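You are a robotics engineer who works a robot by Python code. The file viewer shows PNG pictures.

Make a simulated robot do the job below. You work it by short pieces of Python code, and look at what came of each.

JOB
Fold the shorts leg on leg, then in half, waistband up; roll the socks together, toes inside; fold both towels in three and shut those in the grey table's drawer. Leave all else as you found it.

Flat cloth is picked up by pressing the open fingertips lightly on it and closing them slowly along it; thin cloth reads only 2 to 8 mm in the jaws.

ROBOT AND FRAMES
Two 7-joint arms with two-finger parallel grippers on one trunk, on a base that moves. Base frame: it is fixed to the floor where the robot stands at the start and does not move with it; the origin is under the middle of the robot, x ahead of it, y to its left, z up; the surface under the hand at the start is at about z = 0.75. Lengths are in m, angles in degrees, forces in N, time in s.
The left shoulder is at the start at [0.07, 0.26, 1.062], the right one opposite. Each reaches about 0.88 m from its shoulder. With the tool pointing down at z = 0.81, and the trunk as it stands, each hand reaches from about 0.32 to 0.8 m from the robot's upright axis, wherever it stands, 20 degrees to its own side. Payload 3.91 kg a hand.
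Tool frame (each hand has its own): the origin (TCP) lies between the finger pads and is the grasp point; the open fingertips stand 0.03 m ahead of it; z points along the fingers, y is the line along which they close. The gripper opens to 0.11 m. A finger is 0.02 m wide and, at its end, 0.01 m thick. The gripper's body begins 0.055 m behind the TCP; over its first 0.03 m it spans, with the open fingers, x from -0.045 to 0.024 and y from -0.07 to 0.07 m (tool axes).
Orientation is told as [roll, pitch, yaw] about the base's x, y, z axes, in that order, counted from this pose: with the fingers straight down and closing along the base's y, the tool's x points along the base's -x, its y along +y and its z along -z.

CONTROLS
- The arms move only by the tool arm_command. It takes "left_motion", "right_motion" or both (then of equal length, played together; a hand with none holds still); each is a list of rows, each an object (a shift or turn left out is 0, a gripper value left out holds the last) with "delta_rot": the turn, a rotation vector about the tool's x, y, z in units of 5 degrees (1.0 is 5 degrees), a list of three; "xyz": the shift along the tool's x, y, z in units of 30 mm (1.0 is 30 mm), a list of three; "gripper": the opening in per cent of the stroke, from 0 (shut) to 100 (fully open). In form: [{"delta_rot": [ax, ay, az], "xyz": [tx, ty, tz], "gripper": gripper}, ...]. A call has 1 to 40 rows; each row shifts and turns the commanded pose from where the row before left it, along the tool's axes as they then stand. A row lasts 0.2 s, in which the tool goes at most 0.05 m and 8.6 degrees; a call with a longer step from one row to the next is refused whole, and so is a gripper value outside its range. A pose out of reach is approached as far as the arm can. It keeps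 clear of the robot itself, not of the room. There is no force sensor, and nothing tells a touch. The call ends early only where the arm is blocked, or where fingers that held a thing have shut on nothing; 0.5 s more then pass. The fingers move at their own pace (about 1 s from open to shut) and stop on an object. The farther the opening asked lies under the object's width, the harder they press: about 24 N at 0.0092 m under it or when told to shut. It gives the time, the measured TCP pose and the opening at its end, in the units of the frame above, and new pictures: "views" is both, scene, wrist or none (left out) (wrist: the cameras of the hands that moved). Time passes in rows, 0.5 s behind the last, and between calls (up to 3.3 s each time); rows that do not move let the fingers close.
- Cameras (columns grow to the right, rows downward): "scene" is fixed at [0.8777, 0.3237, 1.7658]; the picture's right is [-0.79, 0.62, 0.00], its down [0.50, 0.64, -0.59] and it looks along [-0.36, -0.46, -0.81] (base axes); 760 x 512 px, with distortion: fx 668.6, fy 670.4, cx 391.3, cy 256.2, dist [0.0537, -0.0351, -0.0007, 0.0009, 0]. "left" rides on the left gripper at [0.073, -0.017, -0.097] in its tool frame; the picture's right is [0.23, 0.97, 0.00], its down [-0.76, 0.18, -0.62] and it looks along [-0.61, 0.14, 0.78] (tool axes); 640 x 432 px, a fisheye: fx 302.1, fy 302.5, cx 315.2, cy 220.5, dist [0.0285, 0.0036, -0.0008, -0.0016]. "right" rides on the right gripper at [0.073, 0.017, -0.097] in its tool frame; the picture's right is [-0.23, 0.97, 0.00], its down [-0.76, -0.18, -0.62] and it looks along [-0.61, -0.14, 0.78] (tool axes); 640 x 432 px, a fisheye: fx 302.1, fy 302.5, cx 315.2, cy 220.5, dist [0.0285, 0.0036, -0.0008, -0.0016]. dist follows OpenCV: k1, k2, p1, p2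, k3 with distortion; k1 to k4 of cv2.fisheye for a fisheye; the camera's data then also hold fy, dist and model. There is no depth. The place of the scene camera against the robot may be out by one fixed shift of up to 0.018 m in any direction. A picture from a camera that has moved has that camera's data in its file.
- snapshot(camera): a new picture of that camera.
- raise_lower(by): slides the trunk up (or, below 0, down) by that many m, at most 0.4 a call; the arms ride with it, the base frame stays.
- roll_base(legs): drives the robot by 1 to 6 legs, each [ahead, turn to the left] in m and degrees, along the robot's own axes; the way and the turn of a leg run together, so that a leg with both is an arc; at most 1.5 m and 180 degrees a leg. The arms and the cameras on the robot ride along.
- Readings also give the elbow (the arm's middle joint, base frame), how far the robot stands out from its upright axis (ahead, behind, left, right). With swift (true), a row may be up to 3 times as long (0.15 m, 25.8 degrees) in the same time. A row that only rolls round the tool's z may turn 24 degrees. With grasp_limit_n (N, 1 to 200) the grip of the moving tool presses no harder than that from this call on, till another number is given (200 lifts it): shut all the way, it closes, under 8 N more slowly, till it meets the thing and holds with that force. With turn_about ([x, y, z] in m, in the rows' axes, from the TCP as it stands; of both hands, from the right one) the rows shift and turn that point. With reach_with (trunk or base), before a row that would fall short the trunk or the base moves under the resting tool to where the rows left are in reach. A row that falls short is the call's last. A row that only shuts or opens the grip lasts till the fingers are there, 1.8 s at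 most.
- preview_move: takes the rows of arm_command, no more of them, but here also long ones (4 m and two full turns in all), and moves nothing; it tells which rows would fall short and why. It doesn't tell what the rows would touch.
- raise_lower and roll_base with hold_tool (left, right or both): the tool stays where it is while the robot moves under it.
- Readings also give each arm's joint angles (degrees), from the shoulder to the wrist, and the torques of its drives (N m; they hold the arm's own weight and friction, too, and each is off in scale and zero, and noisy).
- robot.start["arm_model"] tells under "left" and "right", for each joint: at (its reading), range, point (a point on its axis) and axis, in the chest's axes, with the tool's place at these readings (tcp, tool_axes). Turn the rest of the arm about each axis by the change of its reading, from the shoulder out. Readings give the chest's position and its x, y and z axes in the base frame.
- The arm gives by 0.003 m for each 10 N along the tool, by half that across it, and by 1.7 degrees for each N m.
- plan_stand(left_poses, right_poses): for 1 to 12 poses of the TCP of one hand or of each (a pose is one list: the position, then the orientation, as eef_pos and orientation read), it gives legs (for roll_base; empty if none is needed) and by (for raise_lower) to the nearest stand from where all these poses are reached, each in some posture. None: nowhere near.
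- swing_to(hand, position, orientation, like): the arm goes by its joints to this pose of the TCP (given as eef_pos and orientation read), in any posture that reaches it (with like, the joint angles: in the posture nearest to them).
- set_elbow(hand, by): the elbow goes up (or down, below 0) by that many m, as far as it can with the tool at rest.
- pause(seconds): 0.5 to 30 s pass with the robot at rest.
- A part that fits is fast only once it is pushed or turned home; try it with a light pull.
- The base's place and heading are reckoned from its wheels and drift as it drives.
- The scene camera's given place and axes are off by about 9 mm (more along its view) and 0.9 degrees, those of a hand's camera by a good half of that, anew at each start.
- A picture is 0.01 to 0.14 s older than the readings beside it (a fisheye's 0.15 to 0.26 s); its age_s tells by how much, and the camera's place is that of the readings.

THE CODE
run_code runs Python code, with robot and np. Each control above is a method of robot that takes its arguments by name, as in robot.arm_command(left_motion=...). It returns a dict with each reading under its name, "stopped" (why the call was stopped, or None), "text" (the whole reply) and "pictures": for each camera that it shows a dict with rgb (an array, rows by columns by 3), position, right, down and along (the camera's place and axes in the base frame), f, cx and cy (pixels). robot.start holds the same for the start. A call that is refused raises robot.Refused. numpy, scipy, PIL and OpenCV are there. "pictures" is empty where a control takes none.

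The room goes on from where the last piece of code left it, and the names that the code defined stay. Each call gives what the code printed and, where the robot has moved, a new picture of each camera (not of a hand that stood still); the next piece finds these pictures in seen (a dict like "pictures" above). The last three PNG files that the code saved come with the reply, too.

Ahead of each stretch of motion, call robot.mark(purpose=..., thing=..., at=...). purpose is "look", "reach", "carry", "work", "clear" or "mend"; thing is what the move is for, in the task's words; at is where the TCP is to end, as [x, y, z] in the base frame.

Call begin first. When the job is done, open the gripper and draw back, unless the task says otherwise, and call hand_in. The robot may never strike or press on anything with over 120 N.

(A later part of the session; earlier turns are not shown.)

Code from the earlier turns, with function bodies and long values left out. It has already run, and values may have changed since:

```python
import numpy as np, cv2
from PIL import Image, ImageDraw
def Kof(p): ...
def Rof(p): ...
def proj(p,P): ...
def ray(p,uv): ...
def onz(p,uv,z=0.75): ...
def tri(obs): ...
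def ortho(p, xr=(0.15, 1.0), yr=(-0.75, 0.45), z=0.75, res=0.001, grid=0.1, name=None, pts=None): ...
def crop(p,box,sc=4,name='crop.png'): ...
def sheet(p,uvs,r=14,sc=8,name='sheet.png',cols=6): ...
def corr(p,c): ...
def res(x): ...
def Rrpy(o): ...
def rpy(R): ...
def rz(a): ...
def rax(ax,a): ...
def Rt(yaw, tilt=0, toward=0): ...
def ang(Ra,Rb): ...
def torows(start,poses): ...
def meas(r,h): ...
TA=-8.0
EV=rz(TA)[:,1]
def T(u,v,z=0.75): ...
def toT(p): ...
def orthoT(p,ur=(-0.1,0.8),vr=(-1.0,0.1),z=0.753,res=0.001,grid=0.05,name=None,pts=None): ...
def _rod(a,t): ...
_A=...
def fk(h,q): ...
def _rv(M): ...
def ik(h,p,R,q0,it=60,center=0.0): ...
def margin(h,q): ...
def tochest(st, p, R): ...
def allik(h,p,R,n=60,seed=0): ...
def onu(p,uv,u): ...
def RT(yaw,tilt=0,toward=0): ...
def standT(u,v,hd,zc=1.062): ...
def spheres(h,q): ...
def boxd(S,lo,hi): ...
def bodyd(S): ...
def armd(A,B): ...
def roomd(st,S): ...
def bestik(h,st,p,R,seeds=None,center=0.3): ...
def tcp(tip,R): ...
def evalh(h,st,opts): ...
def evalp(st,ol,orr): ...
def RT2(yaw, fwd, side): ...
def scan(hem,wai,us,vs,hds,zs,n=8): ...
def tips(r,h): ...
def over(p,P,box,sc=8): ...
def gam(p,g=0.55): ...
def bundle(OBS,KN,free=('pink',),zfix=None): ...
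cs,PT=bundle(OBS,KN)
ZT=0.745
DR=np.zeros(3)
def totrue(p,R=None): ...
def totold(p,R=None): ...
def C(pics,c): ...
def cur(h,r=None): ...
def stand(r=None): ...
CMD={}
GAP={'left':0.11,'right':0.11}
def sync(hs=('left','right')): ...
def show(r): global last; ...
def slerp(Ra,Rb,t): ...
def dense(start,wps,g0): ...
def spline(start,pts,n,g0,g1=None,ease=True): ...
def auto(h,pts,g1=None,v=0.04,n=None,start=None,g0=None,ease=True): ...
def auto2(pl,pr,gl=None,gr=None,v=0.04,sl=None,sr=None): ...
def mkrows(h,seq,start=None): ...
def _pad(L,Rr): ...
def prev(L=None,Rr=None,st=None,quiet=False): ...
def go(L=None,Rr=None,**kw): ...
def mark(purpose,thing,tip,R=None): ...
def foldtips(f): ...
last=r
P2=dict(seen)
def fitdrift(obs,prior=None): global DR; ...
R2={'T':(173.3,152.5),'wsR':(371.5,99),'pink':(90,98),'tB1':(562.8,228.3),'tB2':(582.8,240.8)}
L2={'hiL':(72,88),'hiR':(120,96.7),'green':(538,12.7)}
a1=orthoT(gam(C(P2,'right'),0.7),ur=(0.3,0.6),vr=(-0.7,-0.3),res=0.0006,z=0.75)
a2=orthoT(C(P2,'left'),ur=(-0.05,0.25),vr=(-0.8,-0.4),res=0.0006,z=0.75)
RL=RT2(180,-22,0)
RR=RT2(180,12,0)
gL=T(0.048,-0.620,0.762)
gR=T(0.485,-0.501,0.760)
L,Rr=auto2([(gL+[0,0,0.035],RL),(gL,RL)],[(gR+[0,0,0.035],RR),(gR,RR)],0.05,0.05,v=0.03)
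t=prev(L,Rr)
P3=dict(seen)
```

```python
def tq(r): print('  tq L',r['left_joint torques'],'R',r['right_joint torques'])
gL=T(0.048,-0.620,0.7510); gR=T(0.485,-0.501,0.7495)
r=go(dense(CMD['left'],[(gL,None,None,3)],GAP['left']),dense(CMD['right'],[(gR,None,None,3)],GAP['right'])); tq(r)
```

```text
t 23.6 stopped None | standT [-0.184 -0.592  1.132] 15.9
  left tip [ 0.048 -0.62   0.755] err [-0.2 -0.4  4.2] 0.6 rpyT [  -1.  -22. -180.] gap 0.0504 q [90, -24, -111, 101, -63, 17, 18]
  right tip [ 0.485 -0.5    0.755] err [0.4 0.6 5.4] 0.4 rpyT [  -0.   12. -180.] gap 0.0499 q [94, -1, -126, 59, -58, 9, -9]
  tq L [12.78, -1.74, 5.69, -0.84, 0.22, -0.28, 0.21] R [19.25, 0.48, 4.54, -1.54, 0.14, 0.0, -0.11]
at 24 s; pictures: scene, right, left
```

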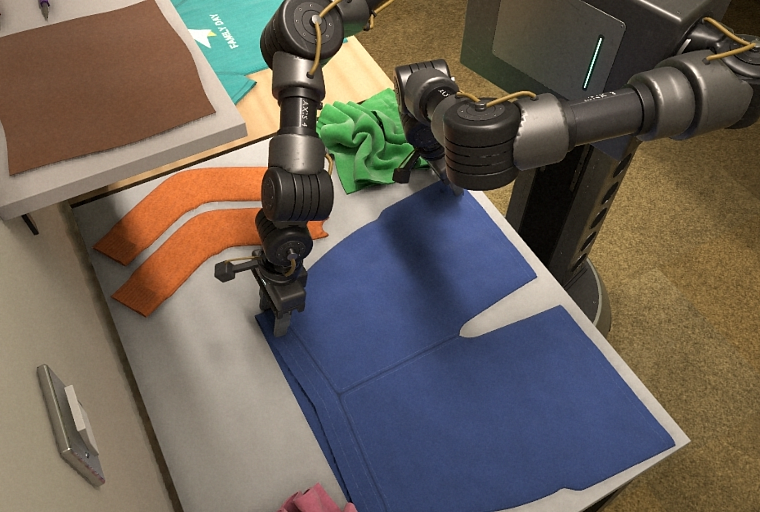

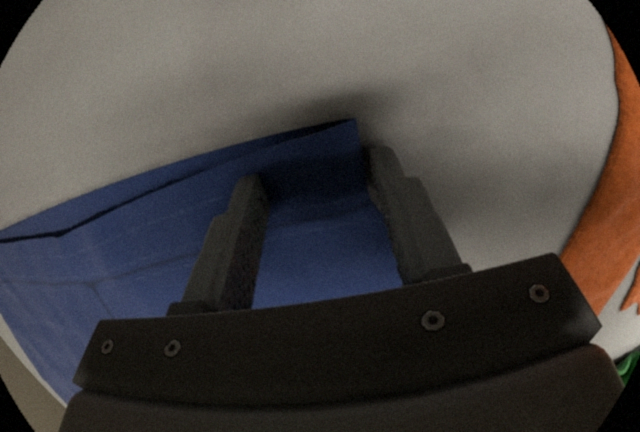

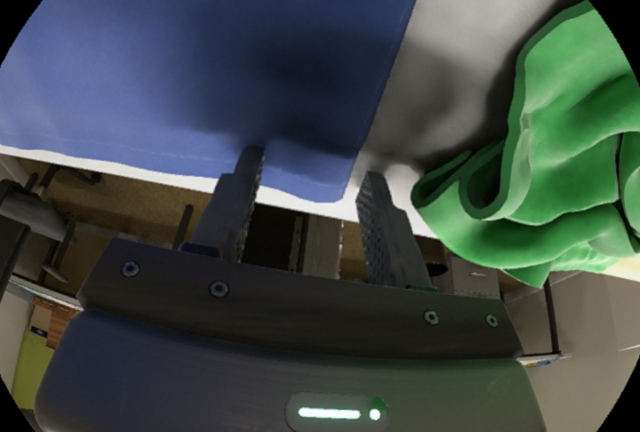

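```python
ZT=0.750
gL=T(0.048,-0.620,0.7535); gR=T(0.485,-0.501,0.753)
mark('work','shorts',gR,RR)
r=go(dense(CMD['left'],[(gL,None,None,1)],GAP['left']),dense(CMD['right'],[(gR,None,None,1)],GAP['right'])); tq(r)
```

```text
t 24.1 stopped None | standT [-0.184 -0.592  1.131] 15.9
  left tip [ 0.048 -0.62   0.755] err [-0.1 -0.4  1.8] 0.6 rpyT [  -1.  -22. -180.] gap 0.0502 q [90, -24, -111, 101, -64, 17, 19]
  right tip [ 0.486 -0.5    0.755] err [0.6 0.6 2.1] 0.3 rpyT [  -0.   12. -180.] gap 0.0502 q [94, -1, -126, 59, -58, 9, -9]
  tq L [13.25, -0.53, 6.89, -0.63, 0.28, -0.18, 0.22] R [21.6, -0.11, 4.36, -2.49, -0.03, -0.09, -0.18]
at 24 s; pictures: scene
```

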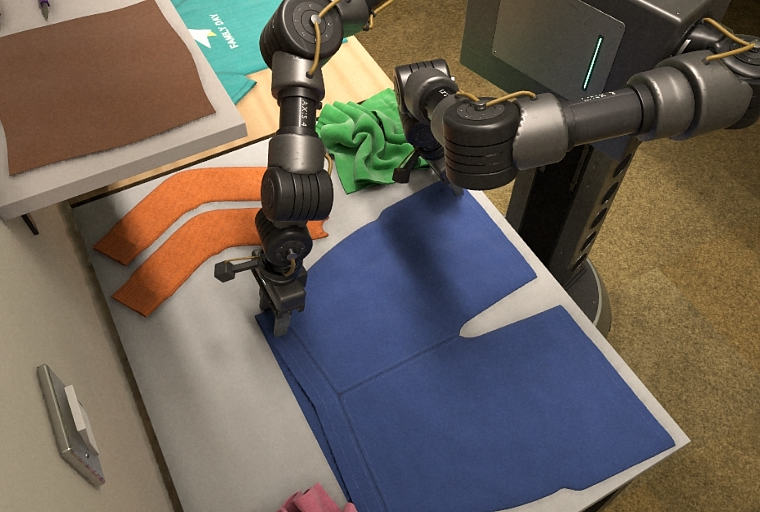

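```python
r=go(dense(CMD['left'],[(gL+0.021*EV,None,0.0,7),(None,None,0,1)],GAP['left']),dense(CMD['right'],[(gR+0.021*EV,None,0.0,7),(None,None,0,1)],GAP['right'])); tq(r)
```

```text
t 25.8 stopped None | standT [-0.184 -0.592  1.132] 15.9
  left tip [ 0.048 -0.6    0.756] err [ 0.  -1.4  2.2] 0.3 rpyT [  -0.  -22. -180.] gap 0.0044 q [90, -20, -111, 104, -63, 16, 19]
  right tip [ 0.484 -0.48   0.755] err [-0.5 -0.2  2.4] 0.3 rpyT [  -0.   12. -180.] gap 0.0048 q [93, -4, -126, 54, -58, 12, -10]
  tq L [14.04, -0.28, 6.28, 0.03, -0.35, 0.21, 0.29] R [21.54, 0.35, 4.91, -1.61, 0.34, -0.18, -0.04]
at 26 s; pictures: scene, right, left
```

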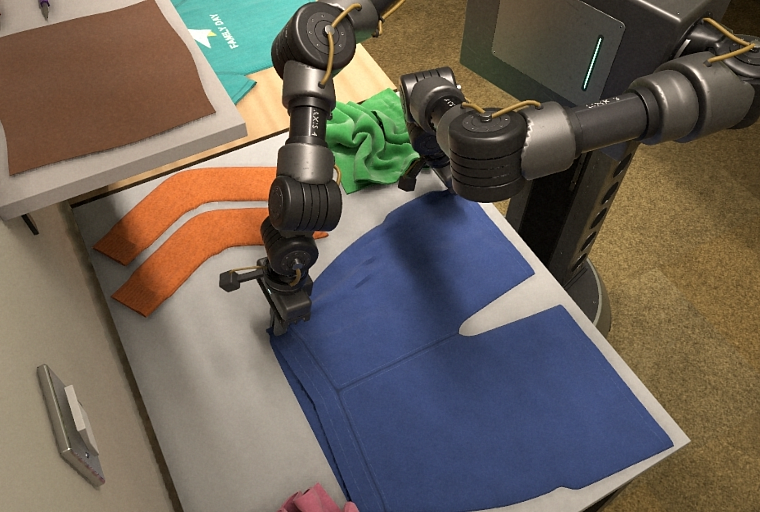

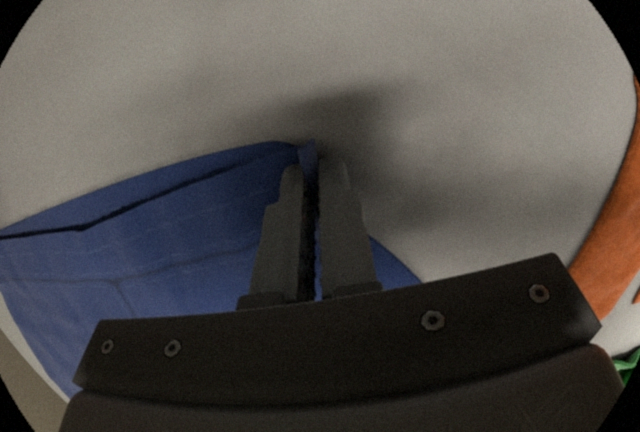

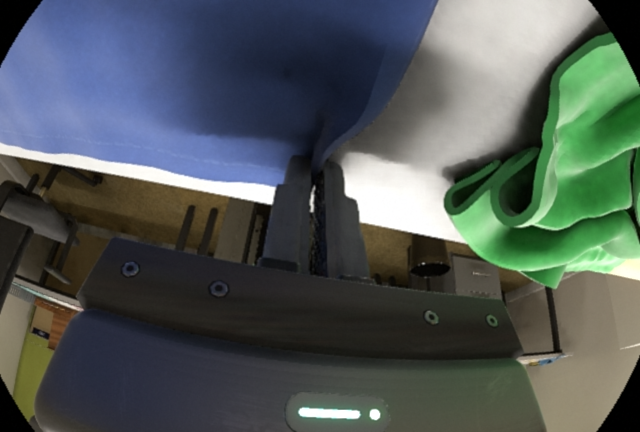

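```python
crop(gam(seen['left'],0.6),(230,90,420,220),6,'a.png'); crop(gam(seen['right'],0.5),(220,110,410,260),6,'b.png')
orthoT(C(seen,'scene'),ur=(-0.05,0.6),vr=(-0.75,0.05),res=0.0008,name='c.png');
```

```text
at 26 s; pictures: a.png, b.png, c.png
```

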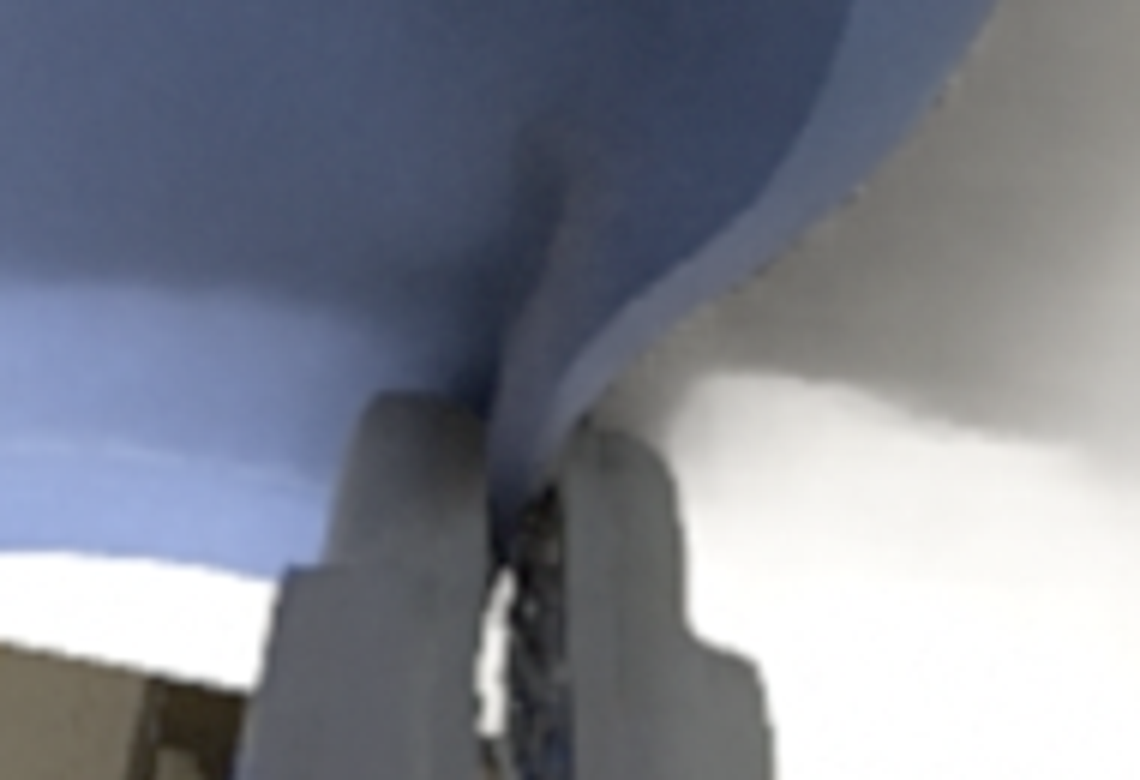

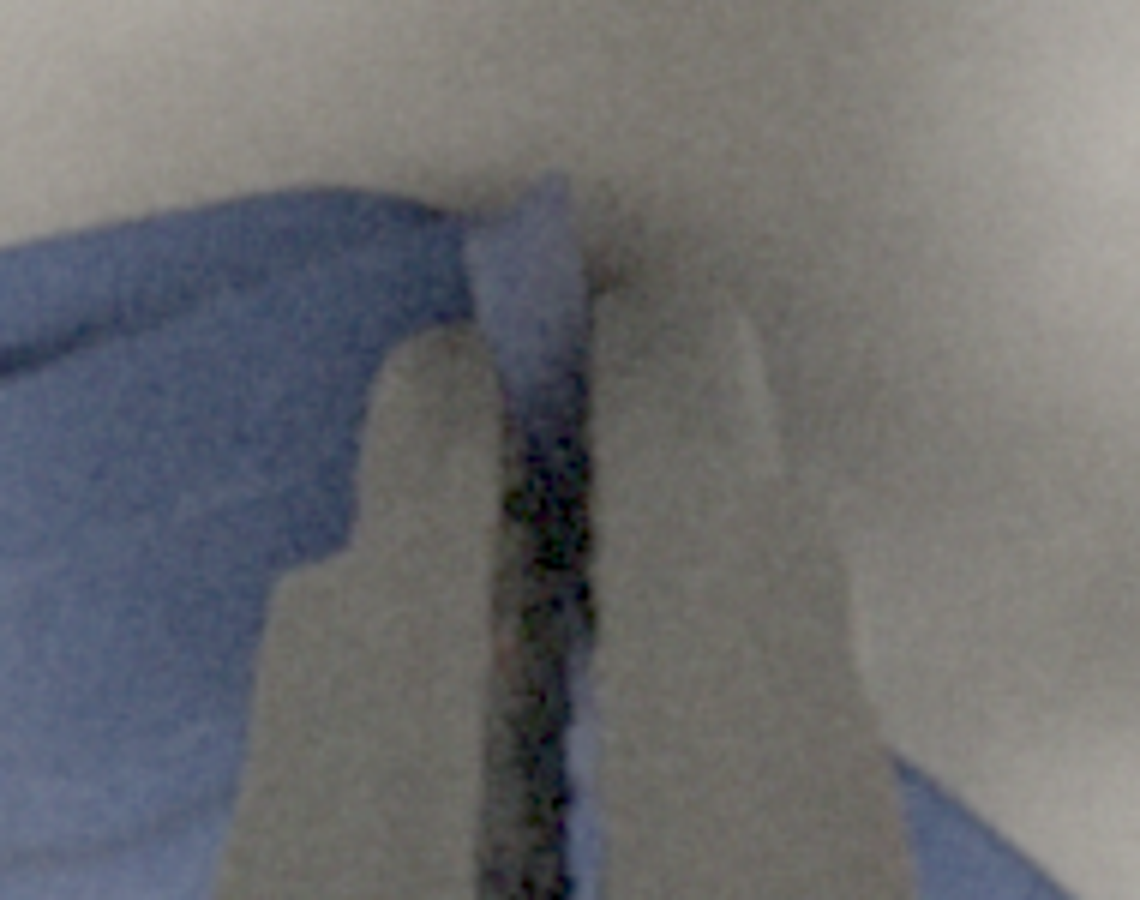

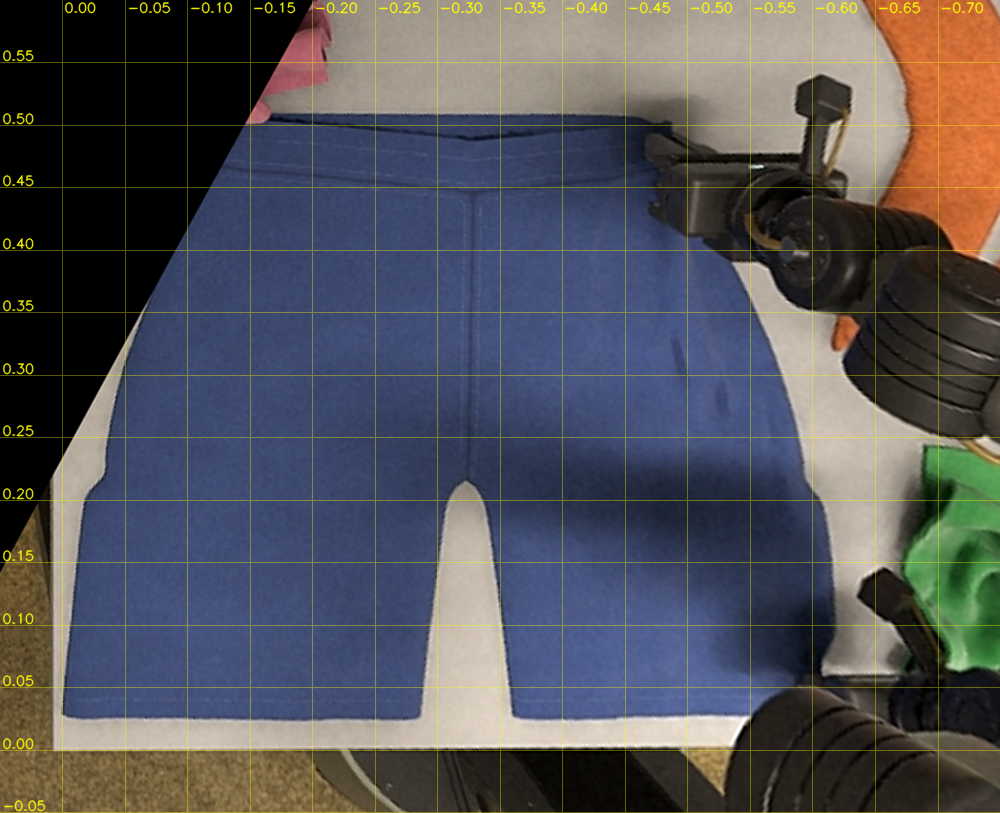

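```python
def foldtips(f):
    th=np.pi*f
    def one(u,vc,L):
        r=L*(1-0.15*np.sin(th)**2-0.08*np.sin(2*th)**2)
        return T(u,vc-r*np.cos(th),0.755+r*np.sin(th)+0.010*f)
    return one(0.050,-0.324,0.276),one(0.484,-0.328,0.152)
st=stand(); uv=toT(np.array([st[0],st[1],0]))
for f in(0.2,0.3,0.4,0.5,0.6,0.7,0.85,1.0):
    a,b=foldtips(f); s=''
    for hd in(16,25,35,45,52,60,68):
        sides=(0,-20) if f<0.9 else (0,)
        r=evalp(standT(uv[0],uv[1],hd,1.132),[((t,sd),a,RT2(180,t,sd)) for t in(-35,-20,0,15) for sd in (sides+(20,) if f<0.9 else sides)],[((t,sd),b,RT2(180,t,sd)) for t in(0,15,30) for sd in sides])
        s+=' | %d: '%hd+('%.3f %s%s'%(r[0],r[2],r[3]) if r else '--')
    print(f,s.replace(', ',','))
```

```text
0.2  | 16: 0.047 (-35,0)(30,-20) | 25: 0.040 (-35,20)(30,0) | 35: 0.012 (-35,20)(30,0) | 45: -0.021 (-20,20)(30,0) | 52: -0.041 (0,20)(30,0) | 60: -0.036 (0,20)(15,-20) | 68: --
0.3  | 16: 0.037 (-35,0)(30,-20) | 25: 0.037 (-35,0)(30,0) | 35: 0.026 (-35,20)(30,0) | 45: -0.008 (-35,20)(30,0) | 52: -0.029 (-20,20)(30,0) | 60: -0.049 (0,20)(30,0) | 68: -0.040 (0,20)(15,-20)
0.4  | 16: 0.035 (-35,0)(30,-20) | 25: 0.034 (-35,0)(15,0) | 35: 0.035 (-35,20)(30,0) | 45: 0.007 (-35,20)(30,0) | 52: -0.015 (-35,20)(30,0) | 60: -0.038 (-20,20)(30,0) | 68: -0.050 (0,0)(0,-20)
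0.5  | 16: 0.046 (-35,0)(30,-20) | 25: 0.039 (-35,0)(30,-20) | 35: 0.034 (-35,20)(15,0) | 45: 0.023 (-35,20)(30,0) | 52: -0.001 (-20,0)(30,0) | 60: -0.024 (-20,0)(30,0) | 68: -0.044 (0,0)(30,0)
0.6  | 16: 0.026 (-35,0)(30,-20) | 25: 0.050 (-20,20)(30,-20) | 35: 0.031 (-35,0)(15,0) | 45: 0.035 (-20,0)(0,0) | 52: 0.013 (-20,0)(30,0) | 60: -0.012 (-20,0)(30,0) | 68: -0.033 (0,0)(30,0)
0.7  | 16: 0.003 (-35,0)(30,-20) | 25: 0.046 (0,20)(30,-20) | 35: 0.038 (-20,0)(30,-20) | 45: 0.030 (-20,0)(15,0) | 52: 0.032 (-20,20)(0,0) | 60: 0.000 (-20,0)(30,0) | 68: -0.019 (0,0)(30,0)
0.85  | 16: -- | 25: -0.014 (-35,0)(30,-20) | 35: 0.064 (15,20)(30,-20) | 45: 0.025 (-20,0)(30,0) | 52: 0.029 (-20,0)(15,0) | 60: 0.033 (0,0)(0,0) | 68: 0.021 (0,0)(30,0)
1.0  | 16: -- | 25: -- | 35: -- | 45: -- | 52: 0.037 (0,0)(30,0) | 60: 0.037 (0,0)(15,0) | 68: 0.039 (15,0)(0,0)
at 26 s; pictures: none, as the robot has not moved
```

```python
F1=0.63
def ph1(n=22):
    L=[];Rr=[]
    for i in range(1,n+1):
        t=i/n; s=t-0.6*np.sin(2*np.pi*t)/(2*np.pi); f=F1*s; a,b=foldtips(f)
        k=min(1,s*1.25)
        L.append((a,RT2(180,-22-8*k,0),0.0)); Rr.append((b,RT2(180,12+17*k,-19*s),0.0))
    return L,Rr
L,Rr=ph1(); prev(L,Rr)
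def track(seqL,seqR,sts,qL=None,qR=None,every=3):
    q={'left':np.array(last['left_joint angles']) if qL is None else qL,'right':np.array(last['right_joint angles']) if qR is None else qR}
    for i,st in enumerate(sts):
        e={}
        for h,seq in(('left',seqL),('right',seqR)):
            if seq is None: e[h]=0; continue
            p,R=seq[i][:2]; pc,Rc_=tochest(st,tcp(p,R),R); q[h],e[h]=ik(h,pc,Rc_,q[h],it=24,center=0.15)
        A,B=spheres('left',q['left']),spheres('right',q['right'])
        if i%every==0 or i==len(sts)-1: print(i,'hd %.0f'%(st[2]-TA),'e %.3f %.3f'%(e['left'],e['right']),q['left'].round(0),q['right'].round(0),'arms %.3f body %.3f %.3f room %.3f %.3f'%(armd(A,B),bodyd(A),bodyd(B),roomd(st,A),roomd(st,B)))
    return q['left'],q['right']
st=stand(); qa,qb=track(L,Rr,[st]*len(L))
sts=[(st[0],st[1],st[2]+d,st[3]) for d in range(0,41,4)]
qa,qb=track([L[-1]]*len(sts),[Rr[-1]]*len(sts),sts,qa,qb,1)
```

```text
preview: every row is in reach
0 hd 16 e 0.000 0.000 [  90.  -19. -109.  105.  -65.   16.   19.] [  90.   -3. -115.   52.  -66.    4.  -16.] arms 0.053 body 0.021 0.058 room 0.098 0.051
3 hd 16 e 0.000 0.000 [  96.  -18. -106.  110.  -63.   21.   22.] [  90.   -0. -107.   55.  -70.   -3.  -17.] arms 0.059 body 0.025 0.063 room 0.138 0.033
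6 hd 16 e 0.000 0.000 [ 105.  -10. -102.  118.  -60.   29.   25.] [  94.   -1. -107.   59.  -69.   -4.  -13.] arms 0.095 body 0.037 0.063 room 0.199 0.013
9 hd 16 e 0.000 0.000 [ 114.    3. -101.  126.  -59.   38.   22.] [  96.   -3. -105.   59.  -68.   -6.   -9.] arms 0.113 body 0.062 0.056 room 0.248 0.015
12 hd 16 e 0.000 0.000 [ 121.   16. -103.  130.  -62.   48.   11.] [  96.   -8. -101.   55.  -67.  -11.   -9.] arms 0.114 body 0.089 0.046 room 0.251 0.038
15 hd 16 e 0.000 0.000 [ 127.   26. -112.  130.  -68.   52.   -5.] [ 93. -13. -95.  46. -66. -18. -13.] arms 0.123 body 0.109 0.035 room 0.276 0.057
18 hd 16 e 0.000 0.000 [ 129.   30. -119.  129.  -72.   50.  -16.] [ 89. -17. -85.  36. -64. -25. -24.] arms 0.137 body 0.120 0.026 room 0.304 0.060
21 hd 16 e 0.000 0.000 [ 129.   32. -123.  128.  -74.   48.  -22.] [ 84. -19. -71.  31. -61. -36. -37.] arms 0.144 body 0.126 0.022 room 0.295 0.058
0 hd 16 e 0.000 0.000 [ 129.   32. -123.  128.  -74.   48.  -22.] [ 83. -18. -66.  31. -61. -41. -41.] arms 0.144 body 0.126 0.023 room 0.295 0.054
1 hd 20 e 0.000 0.000 [ 128.   27. -124.  123.  -73.   48.  -26.] [ 81. -11. -64.  42. -66. -46. -34.] arms 0.144 body 0.112 0.039 room 0.295 0.046
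2 hd 24 e 0.000 0.000 [ 127.   21. -124.  119.  -72.   49.  -29.] [ 80.  -5. -64.  50. -71. -47. -26.] arms 0.144 body 0.099 0.053 room 0.295 0.039
3 hd 28 e 0.000 0.000 [ 127.   15. -125.  114.  -71.   50.  -33.] [ 81.   2. -68.  57. -75. -44. -17.] arms 0.144 body 0.085 0.068 room 0.295 0.034
4 hd 32 e 0.000 0.000 [ 127.    9. -125.  109.  -71.   52.  -37.] [ 85.   9. -78.  65. -76. -37.  -5.] arms 0.144 body 0.070 0.082 room 0.295 0.034
5 hd 36 e 0.000 0.000 [ 127.    3. -126.  105.  -70.   54.  -41.] [ 90.  15. -90.  73. -74. -31.   5.] arms 0.144 body 0.056 0.096 room 0.295 0.022
6 hd 40 e 0.000 0.000 [ 127.   -3. -127.  100.  -70.   56.  -45.] [ 95.  20. -98.  81. -71. -27.  13.] arms 0.144 body 0.041 0.107 room 0.295 0.005
7 hd 44 e 0.000 0.000 [ 128.   -9. -128.   95.  -70.   58.  -49.] [  98.   26. -104.   87.  -70.  -25.   18.] arms 0.144 body 0.026 0.118 room 0.295 -0.008
8 hd 48 e 0.000 0.000 [ 128.  -15. -129.   89.  -70.   60.  -54.] [ 100.   31. -108.   92.  -70.  -25.   23.] arms 0.144 body 0.011 0.129 room 0.295 -0.020
9 hd 52 e 0.000 0.000 [ 129.  -21. -131.   84.  -70.   63.  -59.] [ 102.   37. -110.   97.  -71.  -26.   26.] arms 0.143 body -0.004 0.140 room 0.295 -0.032
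10 hd 56 e 0.008 0.000 [ 124.  -23. -124.   77.  -84.   59.  -69.] [ 103.   43. -112.  102.  -72.  -27.   29.] arms 0.140 body -0.005 0.150 room 0.294 -0.042
at 26 s; pictures: scene
```

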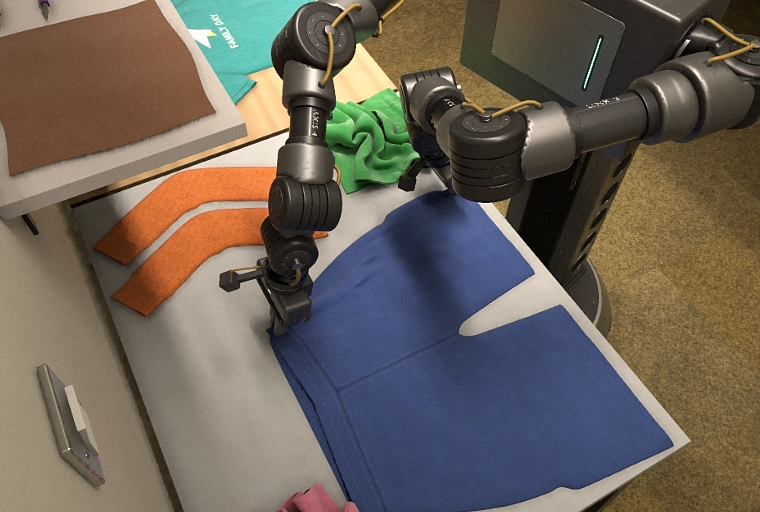

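```python
Sc=C(seen,'scene'); print('cam',toT(Sc['position']),'back edge',toT(onz(Sc,[(179,500),(120,340),(72,208)],0.75)),'shadow edge',toT(onz(Sc,[(171.5,500),(113,340)],0.75)))
for uw in(0.725,0.735,0.745):
    z=onu(Sc,(4,220),uw)[2]; print(uw,onu(Sc,(4,220),uw),toT(onz(Sc,(247,136),z))[0],'switch',onu(Sc,(37,367),uw)-onu(Sc,(61,455),uw))
def roomd(st,S,det=False):
    W=S.copy(); W[:,:3]=toT(S[:,:3]@rz(st[2]).T+np.array([st[0],st[1],st[3]]))
    if det: return W
    return min(boxd(W,(0.445,-2,1.14),(0.8,-0.47,1.24)),boxd(W,(0.72,-2,0),(0.9,2,2)),boxd(W[:11],(0,-2,0.6),(0.8,0,0.78)))
def family(h,st,tip,R,q0):
    pc,Rc_=tochest(st,tcp(tip,R),R); out=[]
    for j3 in(-70,-90,-105,-120,-135,-146):
        rg=_A[h][3]; old=rg[2].copy(); rg[2]=[j3-0.5,j3+0.5]; q=np.array(q0,float); q[2]=j3
        q,e=ik(h,pc,Rc_,q,it=40); rg[2]=old
        if e<2e-3: S=spheres(h,q); out.append('%d:%.3f(j5 %d)'%(j3,roomd(st,S),q[4]))
    return out
q0=last['right_joint angles']; st=stand()
print('now',roomd(st,spheres('right',np.array(q0))))
for f,hd,fw,sd in((0.1,16,20,0),(0.2,16,28,0),(0.3,16,30,-5),(0.4,16,30,-10),(0.52,16,30,-12),(0.52,36,30,-12),(0.65,36,30,-12),(0.8,36,30,-14),(0.8,53,30,-14),(0.9,53,28,-5),(1,53,25,0)):
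    print(f,hd,family('right',(st[0],st[1],hd+TA,st[3]),foldtips(f)[1],RT2(180,fw,sd),q0))
```

```text
cam [0.604 0.089 1.769] back edge [[ 0.723 -0.288  0.75 ]
 [ 0.723 -0.586  0.75 ]
 [ 0.72  -0.906  0.75 ]] shadow edge [[ 0.732 -0.294  0.75 ]
 [ 0.733 -0.592  0.75 ]]
0.725 [ 0.725 -0.442  1.241] [ 0.475 -0.439  1.241] switch [ 0.    -0.081 -0.003]
0.735 [ 0.735 -0.486  1.197] [ 0.464 -0.483  1.197] switch [ 0.    -0.088 -0.003]
0.745 [ 0.745 -0.53   1.153] [ 0.454 -0.527  1.153] switch [-0.    -0.094 -0.003]
now 0.04764294475226505
0.1 16 ['-90:0.015(j5 -80)', '-105:0.025(j5 -72)', '-120:0.037(j5 -63)', '-135:0.048(j5 -52)', '-146:0.054(j5 -41)']
0.2 16 ['-90:0.026(j5 -81)', '-105:0.042(j5 -74)', '-120:0.057(j5 -65)', '-135:0.069(j5 -54)', '-146:0.075(j5 -43)']
0.3 16 ['-90:0.034(j5 -78)', '-105:0.050(j5 -70)', '-120:0.064(j5 -62)', '-135:0.075(j5 -50)', '-146:0.076(j5 -39)']
0.4 16 ['-70:0.018(j5 -79)', '-90:0.042(j5 -73)', '-105:0.058(j5 -67)', '-120:0.071(j5 -58)', '-135:0.073(j5 -46)', '-146:0.073(j5 -37)']
0.52 16 ['-70:0.043(j5 -71)', '-90:0.063(j5 -69)', '-105:0.078(j5 -65)', '-120:0.090(j5 -58)', '-135:0.096(j5 -48)']
0.52 36 ['-90:0.016(j5 -83)', '-105:0.023(j5 -74)', '-120:0.037(j5 -63)', '-135:0.061(j5 -52)', '-146:0.075(j5 -42)']
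0.65 36 ['-90:0.040(j5 -78)', '-105:0.046(j5 -71)', '-120:0.058(j5 -63)', '-135:0.079(j5 -52)', '-146:0.094(j5 -43)']
0.8 36 ['-70:0.071(j5 -72)', '-90:0.070(j5 -69)', '-105:0.074(j5 -65)', '-120:0.084(j5 -59)', '-135:0.099(j5 -50)', '-146:0.113(j5 -42)']
0.8 53 ['-90:-0.002(j5 -80)', '-105:-0.007(j5 -73)', '-120:0.003(j5 -65)', '-135:0.022(j5 -55)', '-146:0.043(j5 -47)']
0.9 53 ['-90:0.047(j5 -80)', '-105:0.045(j5 -74)', '-120:0.053(j5 -68)', '-135:0.070(j5 -59)', '-146:0.088(j5 -52)']
1 53 ['-70:0.095(j5 -74)', '-90:0.095(j5 -74)', '-105:0.095(j5 -72)', '-120:0.095(j5 -68)', '-135:0.095(j5 -61)', '-146:0.095(j5 -55)']
at 26 s; pictures: none, as the robot has not moved
```

```python
F1=0.58
L=[];Rr=[]; n=20
for i in range(1,n+1):
    t=i/n; s=t-0.6*np.sin(2*np.pi*t)/(2*np.pi); f=F1*s; a,b=foldtips(f)
    L.append((a,RT2(180,-22-4*s,0),0.0)); Rr.append((b,RT2(180,12+18*min(1,f/0.22),-15*s),0.0))
t=prev(L,Rr)
if 'short' not in t:
    mark('work','shorts',*Rr[-1][:2]); r=go(L,Rr); print(toT(totrue(r['right_elbow'])),roomd(stand(),spheres('right',np.array(r['right_joint angles']))))
```

```text
preview: every row is in reach
t 31.2 stopped None | standT [-0.184 -0.592  1.133] 15.9
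  left tip [ 0.05  -0.267  0.985] err [ 0.  -0.2 -0.4] 0.4 rpyT [   0.  -26. -180.] gap 0.004 q [129, 31, -117, 131, -70, 48, -12]
  right tip [ 0.484 -0.297  0.885] err [-0.1 -0.8  0.3] 0.2 rpyT [-17.  29. 172.] gap 0.0048 q [99, -20, -118, 42, -57, 0, -2]
[ 0.24  -0.574  1.172] 0.09112948785555376
at 31 s; pictures: scene, right, left
```

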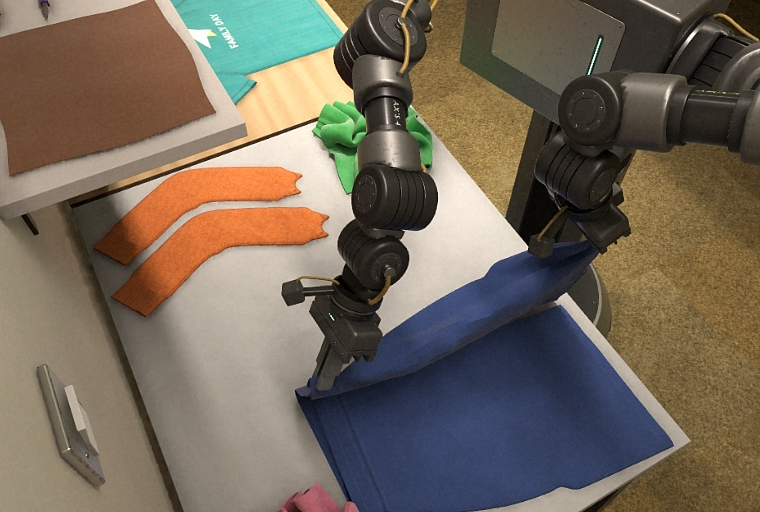

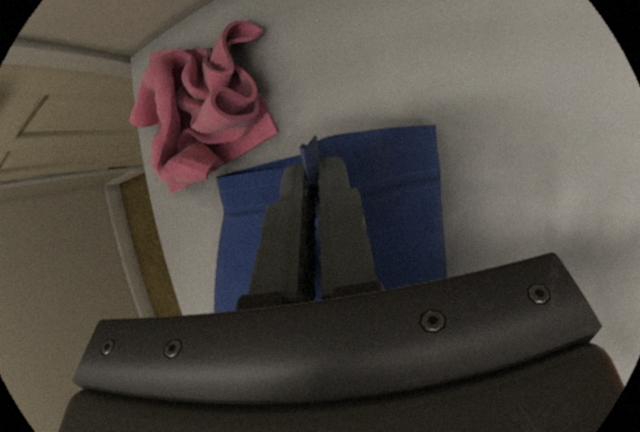

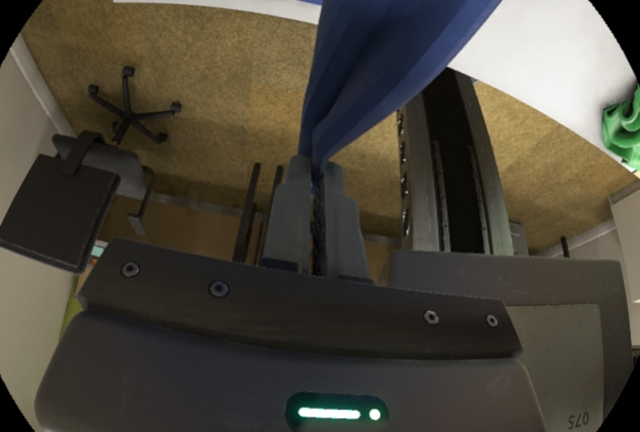

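```python
P4={c:C(seen,c) for c in seen}
st=stand()
sts=[(st[0],st[1],st[2]+d,st[3]) for d in range(0,37,4)]
qa,qb=track([CMD['left']]*len(sts),[CMD['right']]*len(sts),sts,None,None,1)
for hd in(40,44,48):
    print(hd,family('right',(st[0],st[1],hd+TA,st[3]),*CMD['right'],qb))
    for fw,sd in((30,0),(30,-8),(35,0),(35,-8)):
        print('   end',fw,sd,[q.round(0) for q in bestik('right',(st[0],st[1],hd+TA,st[3]),tcp(T(0.484,-0.14,0.762),RT2(180,fw,sd)),RT2(180,fw,sd))])
```

```text
0 hd 16 e 0.000 0.000 [ 129.   32. -116.  132.  -71.   47.  -12.] [  95.  -20. -105.   36.  -62.   -9.  -12.] arms 0.128 body 0.123 0.019 room 0.311 0.085
1 hd 20 e 0.000 0.000 [ 129.   26. -117.  127.  -70.   48.  -16.] [ 94. -12. -98.  46. -66. -18. -10.] arms 0.134 body 0.110 0.037 room 0.311 0.067
2 hd 24 e 0.000 0.000 [ 128.   21. -117.  123.  -69.   48.  -20.] [ 94.  -5. -97.  55. -69. -21.  -5.] arms 0.134 body 0.097 0.053 room 0.311 0.058
3 hd 28 e 0.000 0.000 [ 128.   15. -118.  119.  -69.   49.  -23.] [ 95.   2. -98.  63. -70. -22.   1.] arms 0.134 body 0.084 0.067 room 0.311 0.051
4 hd 32 e 0.000 0.000 [ 128.   10. -119.  114.  -68.   50.  -27.] [  97.    8. -102.   70.  -70.  -21.    7.] arms 0.134 body 0.070 0.080 room 0.311 0.042
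5 hd 36 e 0.000 0.000 [ 129.    4. -119.  110.  -68.   52.  -31.] [  99.   13. -105.   77.  -70.  -21.   13.] arms 0.134 body 0.057 0.092 room 0.312 0.027
6 hd 40 e 0.000 0.000 [ 129.   -1. -120.  105.  -68.   53.  -35.] [ 101.   19. -109.   83.  -70.  -21.   18.] arms 0.134 body 0.043 0.104 room 0.312 0.012
7 hd 44 e 0.000 0.000 [ 129.   -6. -121.  100.  -68.   55.  -40.] [ 103.   24. -111.   89.  -71.  -21.   22.] arms 0.134 body 0.029 0.115 room 0.312 -0.002
8 hd 48 e 0.000 0.000 [ 130.  -12. -121.   95.  -68.   57.  -44.] [ 104.   30. -113.   94.  -71.  -22.   25.] arms 0.134 body 0.014 0.126 room 0.309 -0.015
9 hd 52 e 0.000 0.000 [ 131.  -17. -122.   90.  -68.   59.  -49.] [ 106.   36. -115.   99.  -72.  -23.   28.] arms 0.134 body 0.000 0.137 room 0.306 -0.026
40 ['-90:0.004(j5 -81)', '-105:0.009(j5 -72)', '-120:0.022(j5 -63)', '-135:0.048(j5 -51)', '-146:0.067(j5 -42)']
   end 30 0 []
   end 30 -8 []
   end 35 0 []
   end 35 -8 []
44 ['-90:-0.011(j5 -83)', '-105:-0.006(j5 -74)', '-120:0.006(j5 -65)', '-135:0.032(j5 -53)', '-146:0.058(j5 -44)']
   end 30 0 []
   end 30 -8 []
   end 35 0 []
   end 35 -8 [array([ 76., -12., -68.,   6., -41., -47., -53.])]
48 ['-105:-0.020(j5 -76)', '-120:-0.009(j5 -67)', '-135:0.016(j5 -55)', '-146:0.045(j5 -46)']
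   end 30 0 []
   end 30 -8 [array([ 79.,  -9., -88.,   6., -57., -27., -32.])]
   end 35 0 []
   end 35 -8 [array([ 78.,  -3., -85.,  21., -58., -39., -26.])]
at 31 s; pictures: none, as the robot has not moved
```

```python
r=robot.roll_base(legs=[[0,19]],hold_tool='both'); show(r); print(toT(totrue(r['right_elbow'])),roomd(stand(),spheres('right',np.array(r['right_joint angles']))))
sync()
F2=0.86
def seg(f0,f1,n,l0,l1,r0_,r1_):
    L=[];Rr=[]
    for i in range(1,n+1):
        t=i/n; s=t-0.6*np.sin(2*np.pi*t)/(2*np.pi); a,b=foldtips(f0+(f1-f0)*s)
        L.append((a,slerp(l0,l1,s),0.0)); Rr.append((b,slerp(r0_,r1_,s),0.0))
    return L,Rr
L,Rr=seg(F1,F2,10,CMD['left'][1],RT2(180,-12,0),CMD['right'][1],RT2(180,30,-16)); prev(L,Rr)
st=stand(); qa,qb=track(L,Rr,[st]*len(L))
sts=[(st[0],st[1],st[2]+d,st[3]) for d in range(0,29,4)]
qa,qb=track([L[-1]]*len(sts),[Rr[-1]]*len(sts),sts,qa,qb,1)
```

```text
t 35.2 stopped None | standT [-0.184 -0.591  1.133] 34.8
  left tip [ 0.052 -0.268  0.985] err [ 2.2 -1.3 -0.3] 0.4 rpyT [  0. -26. 180.] gap 0.004 q [127, 6, -117, 110, -71, 51, -31]
  right tip [ 0.486 -0.301  0.885] err [ 1.7 -5.3  0.8] 0.4 rpyT [-17.  29. 171.] gap 0.0048 q [103, 11, -115, 78, -64, -15, 16]
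[ 0.349 -0.59   1.207] 0.036121416540352384
preview: every row is in reach
0 hd 35 e 0.000 0.000 [ 128.    7. -119.  111.  -69.   50.  -31.] [ 101.   10. -110.   75.  -67.  -17.   14.] arms 0.136 body 0.064 0.085 room 0.312 0.036
3 hd 35 e 0.000 0.000 [ 125.   13. -123.  112.  -70.   42.  -37.] [  96.    6. -105.   66.  -68.  -20.    8.] arms 0.153 body 0.082 0.078 room 0.290 0.047
6 hd 35 e 0.000 0.000 [ 119.   24. -125.  109.  -72.   28.  -47.] [ 89.  -0. -97.  50. -66. -25.  -4.] arms 0.181 body 0.110 0.063 room 0.244 0.070
9 hd 35 e 0.000 0.000 [ 114.   28. -124.  106.  -73.   22.  -53.] [ 83.  -4. -86.  39. -64. -33. -17.] arms 0.195 body 0.122 0.055 room 0.214 0.089
0 hd 35 e 0.000 0.000 [ 114.   28. -124.  106.  -73.   21.  -53.] [ 82.  -3. -83.  39. -64. -35. -19.] arms 0.195 body 0.122 0.055 room 0.214 0.090
1 hd 39 e 0.000 0.000 [ 113.   22. -124.  102.  -72.   23.  -55.] [ 81.   4. -81.  49. -68. -39. -13.] arms 0.195 body 0.109 0.072 room 0.214 0.072
2 hd 43 e 0.000 0.000 [ 112.   16. -124.   97.  -71.   25.  -58.] [ 81.  11. -82.  56. -71. -40.  -7.] arms 0.195 body 0.096 0.087 room 0.214 0.057
3 hd 47 e 0.000 0.000 [ 112.   10. -124.   91.  -71.   27.  -61.] [ 83.  17. -86.  64. -73. -37.   1.] arms 0.195 body 0.083 0.101 room 0.214 0.035
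4 hd 51 e 0.000 0.000 [ 111.    4. -124.   86.  -71.   29.  -65.] [ 86.  24. -93.  71. -73. -34.   9.] arms 0.195 body 0.070 0.114 room 0.214 0.012
5 hd 55 e 0.000 0.000 [ 111.   -2. -125.   79.  -71.   32.  -69.] [ 89.  29. -99.  78. -73. -32.  16.] arms 0.195 body 0.056 0.126 room 0.214 -0.007
6 hd 59 e 0.000 0.000 [ 110.   -8. -126.   73.  -71.   34.  -73.] [  91.   35. -104.   84.  -72.  -31.   21.] arms 0.195 body 0.042 0.137 room 0.214 -0.022
7 hd 63 e 0.000 0.000 [ 110.  -15. -127.   65.  -72.   38.  -77.] [  93.   41. -107.   89.  -72.  -31.   24.] arms 0.195 body 0.028 0.148 room 0.214 -0.033
at 35 s; pictures: scene, right
```

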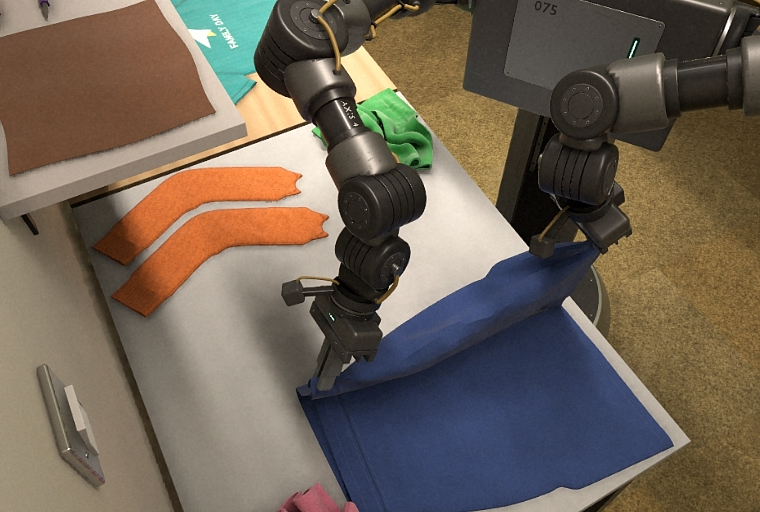

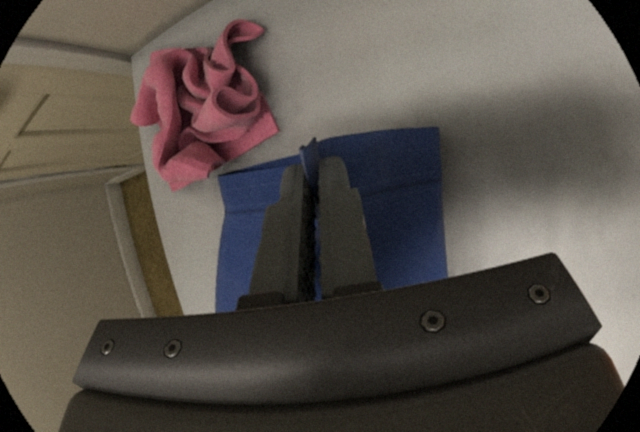

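```python
def turn_drift(dth):
    global DR
    c=np.array([*stand()[:2],0]); t=np.array([DR[0],DR[1],0]); t=rz(dth)@(t-c)+c; DR=np.array([t[0],t[1],DR[2]+dth])
turn_drift(0.4); sync(); show(last)
print('pink',toT(onz(P4['right'],(277,131),0.756)),toT(onz(C(seen,'right'),(278,131),0.756)),'wL',toT(onz(C(seen,'right'),(219,176),0.756)))
F2=0.94
L,Rr=seg(F1,F2,12,CMD['left'][1],RT2(180,-8,0),CMD['right'][1],RT2(180,28,-15)); prev(L,Rr)
st=stand(); qa,qb=track(L,Rr,[st]*len(L),every=20)
for hd in(50,54,58): print(hd,family('right',(st[0],st[1],hd+TA,st[3]),*Rr[-1][:2],qb))
```

```text
t 35.2 stopped None | standT [-0.184 -0.591  1.133] 35.2
  left tip [ 0.05  -0.266  0.985] err [0. 0. 0.] 0.0 rpyT [   0.  -26. -180.] gap 0.004 q [127, 6, -117, 110, -71, 51, -31]
  right tip [ 0.484 -0.297  0.885] err [0. 0. 0.] 0.0 rpyT [-17.  29. 172.] gap 0.0048 q [103, 11, -115, 78, -64, -15, 16]
pink [[ 0.537 -0.215  0.756]] [[ 0.535 -0.216  0.756]] wL [[ 0.509 -0.134  0.756]]
preview: every row is in reach
0 hd 35 e 0.000 0.000 [ 128.    7. -119.  111.  -68.   50.  -31.] [ 101.   11. -110.   76.  -67.  -17.   14.] arms 0.138 body 0.063 0.087 room 0.311 0.034
11 hd 35 e 0.000 0.000 [ 105.   33. -121.  102.  -72.   12.  -60.] [ 76.  -8. -64.  25. -53. -46. -44.] arms 0.218 body 0.134 0.043 room 0.159 0.113
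50 ['-70:0.072(j5 -73)', '-90:0.042(j5 -68)', '-105:0.030(j5 -63)', '-120:0.034(j5 -57)', '-135:0.052(j5 -49)', '-146:0.070(j5 -42)']
54 ['-70:0.063(j5 -76)', '-90:0.027(j5 -71)', '-105:0.012(j5 -65)', '-120:0.017(j5 -58)', '-135:0.035(j5 -50)', '-146:0.057(j5 -42)']
58 ['-70:0.055(j5 -79)', '-90:0.016(j5 -73)', '-105:-0.003(j5 -67)', '-120:0.002(j5 -59)', '-135:0.022(j5 -51)', '-146:0.044(j5 -44)']
at 36 s; pictures: scene
```

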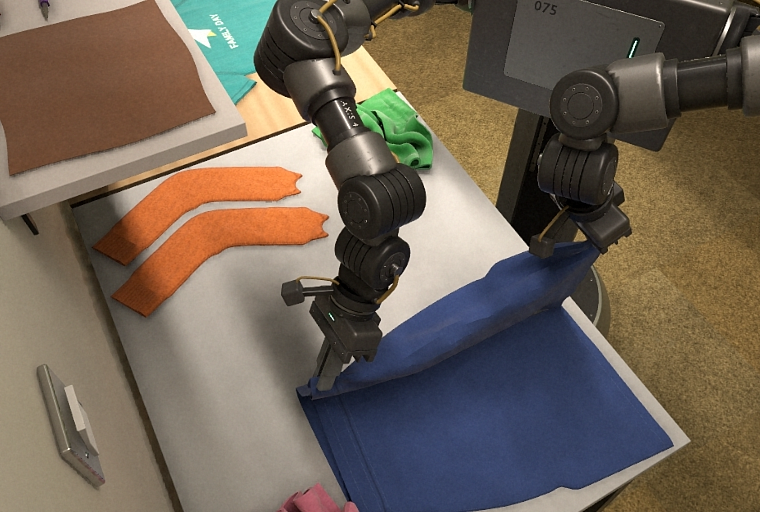

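```python
mark('work','shorts',*Rr[-1][:2]); r=go(L,Rr,views='both'); print(toT(totrue(r['right_elbow'])),roomd(stand(),spheres('right',np.array(r['right_joint angles']))))
orthoT(C(r['pictures'],'scene'),ur=(-0.05,0.6),vr=(-0.5,0.1),res=0.0008,z=0.757,name='c.png');
```

```text
t 38.5 stopped None | standT [-0.184 -0.591  1.132] 35.2
  left tip [ 0.05  -0.057  0.815] err [-0.2  0.6 -0.5] 0.2 rpyT [   0.   -8. -180.] gap 0.004 q [108, 31, -128, 102, -66, 14, -58]
  right tip [ 0.484 -0.181  0.793] err [-0.2  0.3  0.8] 0.3 rpyT [-17.  27. 172.] gap 0.0048 q [86, -15, -124, 23, -54, 2, -2]
[ 0.24  -0.455  1.093] 0.11413739169910589
at 39 s; pictures: scene, right, left, c.png
```

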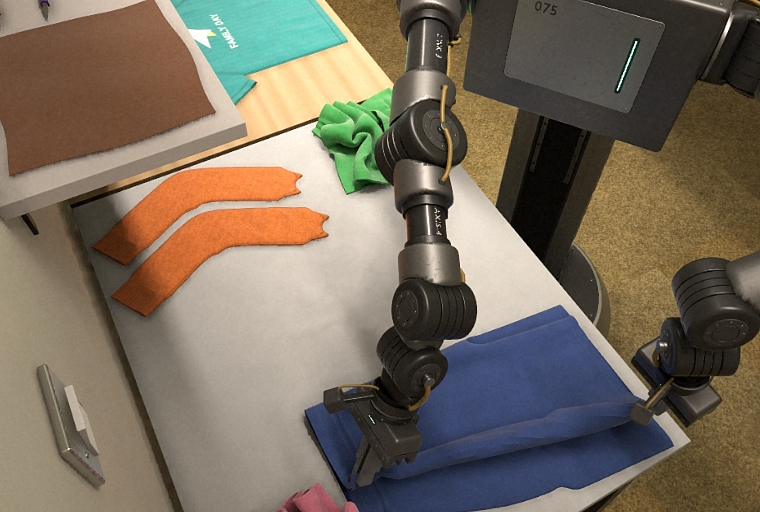

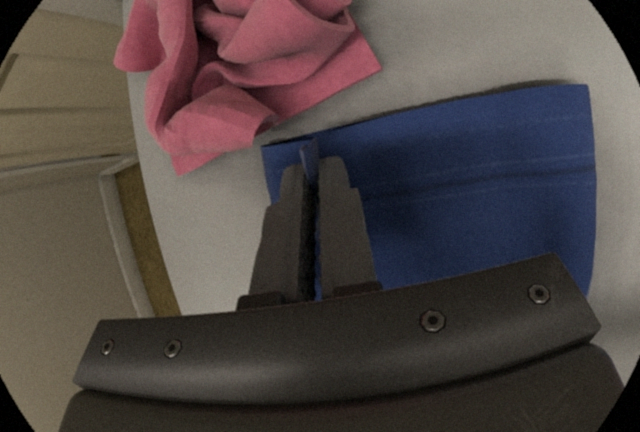

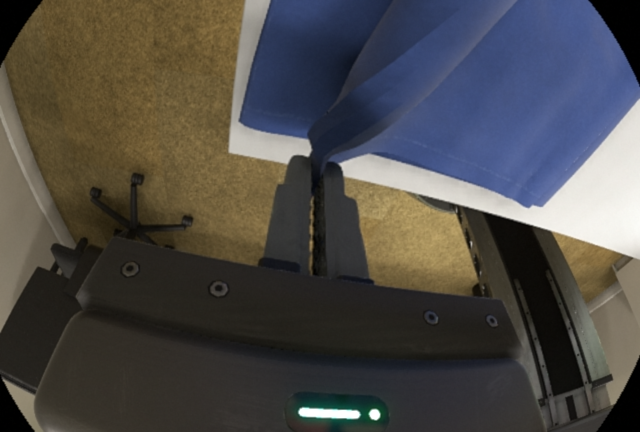

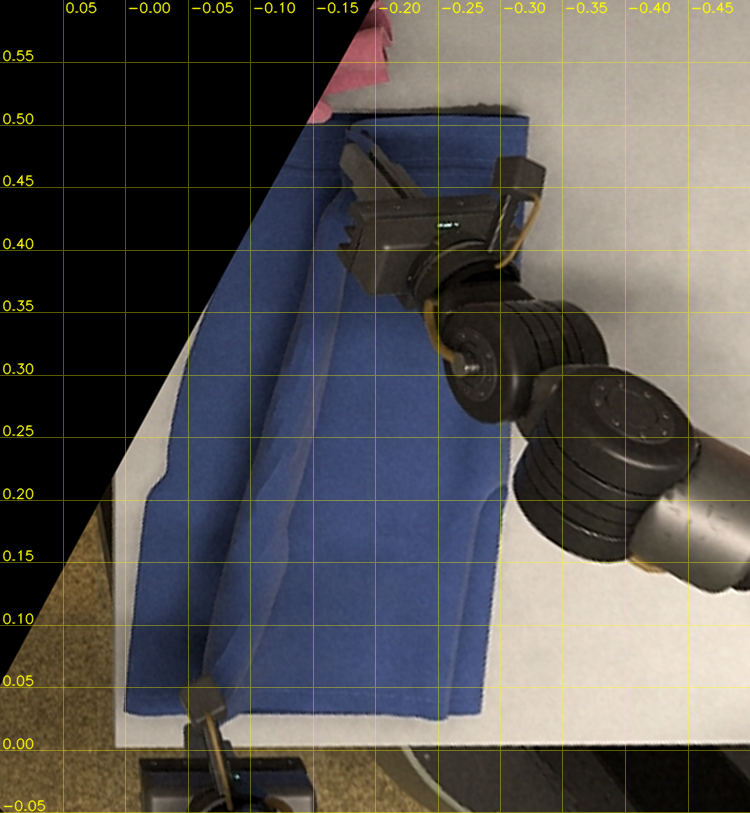

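```python
RL=RT2(180,-5,-8); RR=RT2(180,28,-18)
a=T(0.050,-0.034,0.767); b=T(0.484,-0.181,0.770)
L=dense(CMD['left'],[(a,RL,0,4),(a+0.012*EV+[0,0,0.002],None,0.03,3)],0.0)
Rr=dense(CMD['right'],[(b,RR,0,4),(b+0.012*EV+[0,0,0.004],None,0.03,3)],0.0)
t=prev(L,Rr)
t2=prev(None,Rr+dense(Rr[-1][:2],[(T(0.484,-0.095,0.776),RT2(180,28,-38),0.03,4)],0.03))
if 'short' not in t:
    mark('work','shorts',*Rr[-1][:2]); r=go(L,Rr)
```

```text
preview: every row is in reach
preview: every row is in reach
t 41.8 stopped None | standT [-0.184 -0.591  1.134] 35.2
  left tip [ 0.05  -0.022  0.769] err [ 0.1  0.4 -0.2] 0.2 rpyT [  -8.   -5. -179.] gap 0.0299 q [102, 32, -128, 100, -66, 0, -59]
  right tip [ 0.483 -0.168  0.774] err [-0.7  0.7 -0.3] 0.2 rpyT [-20.  26. 171.] gap 0.0301 q [82, -18, -128, 16, -49, 6, -1]
at 42 s; pictures: scene, right, left
```

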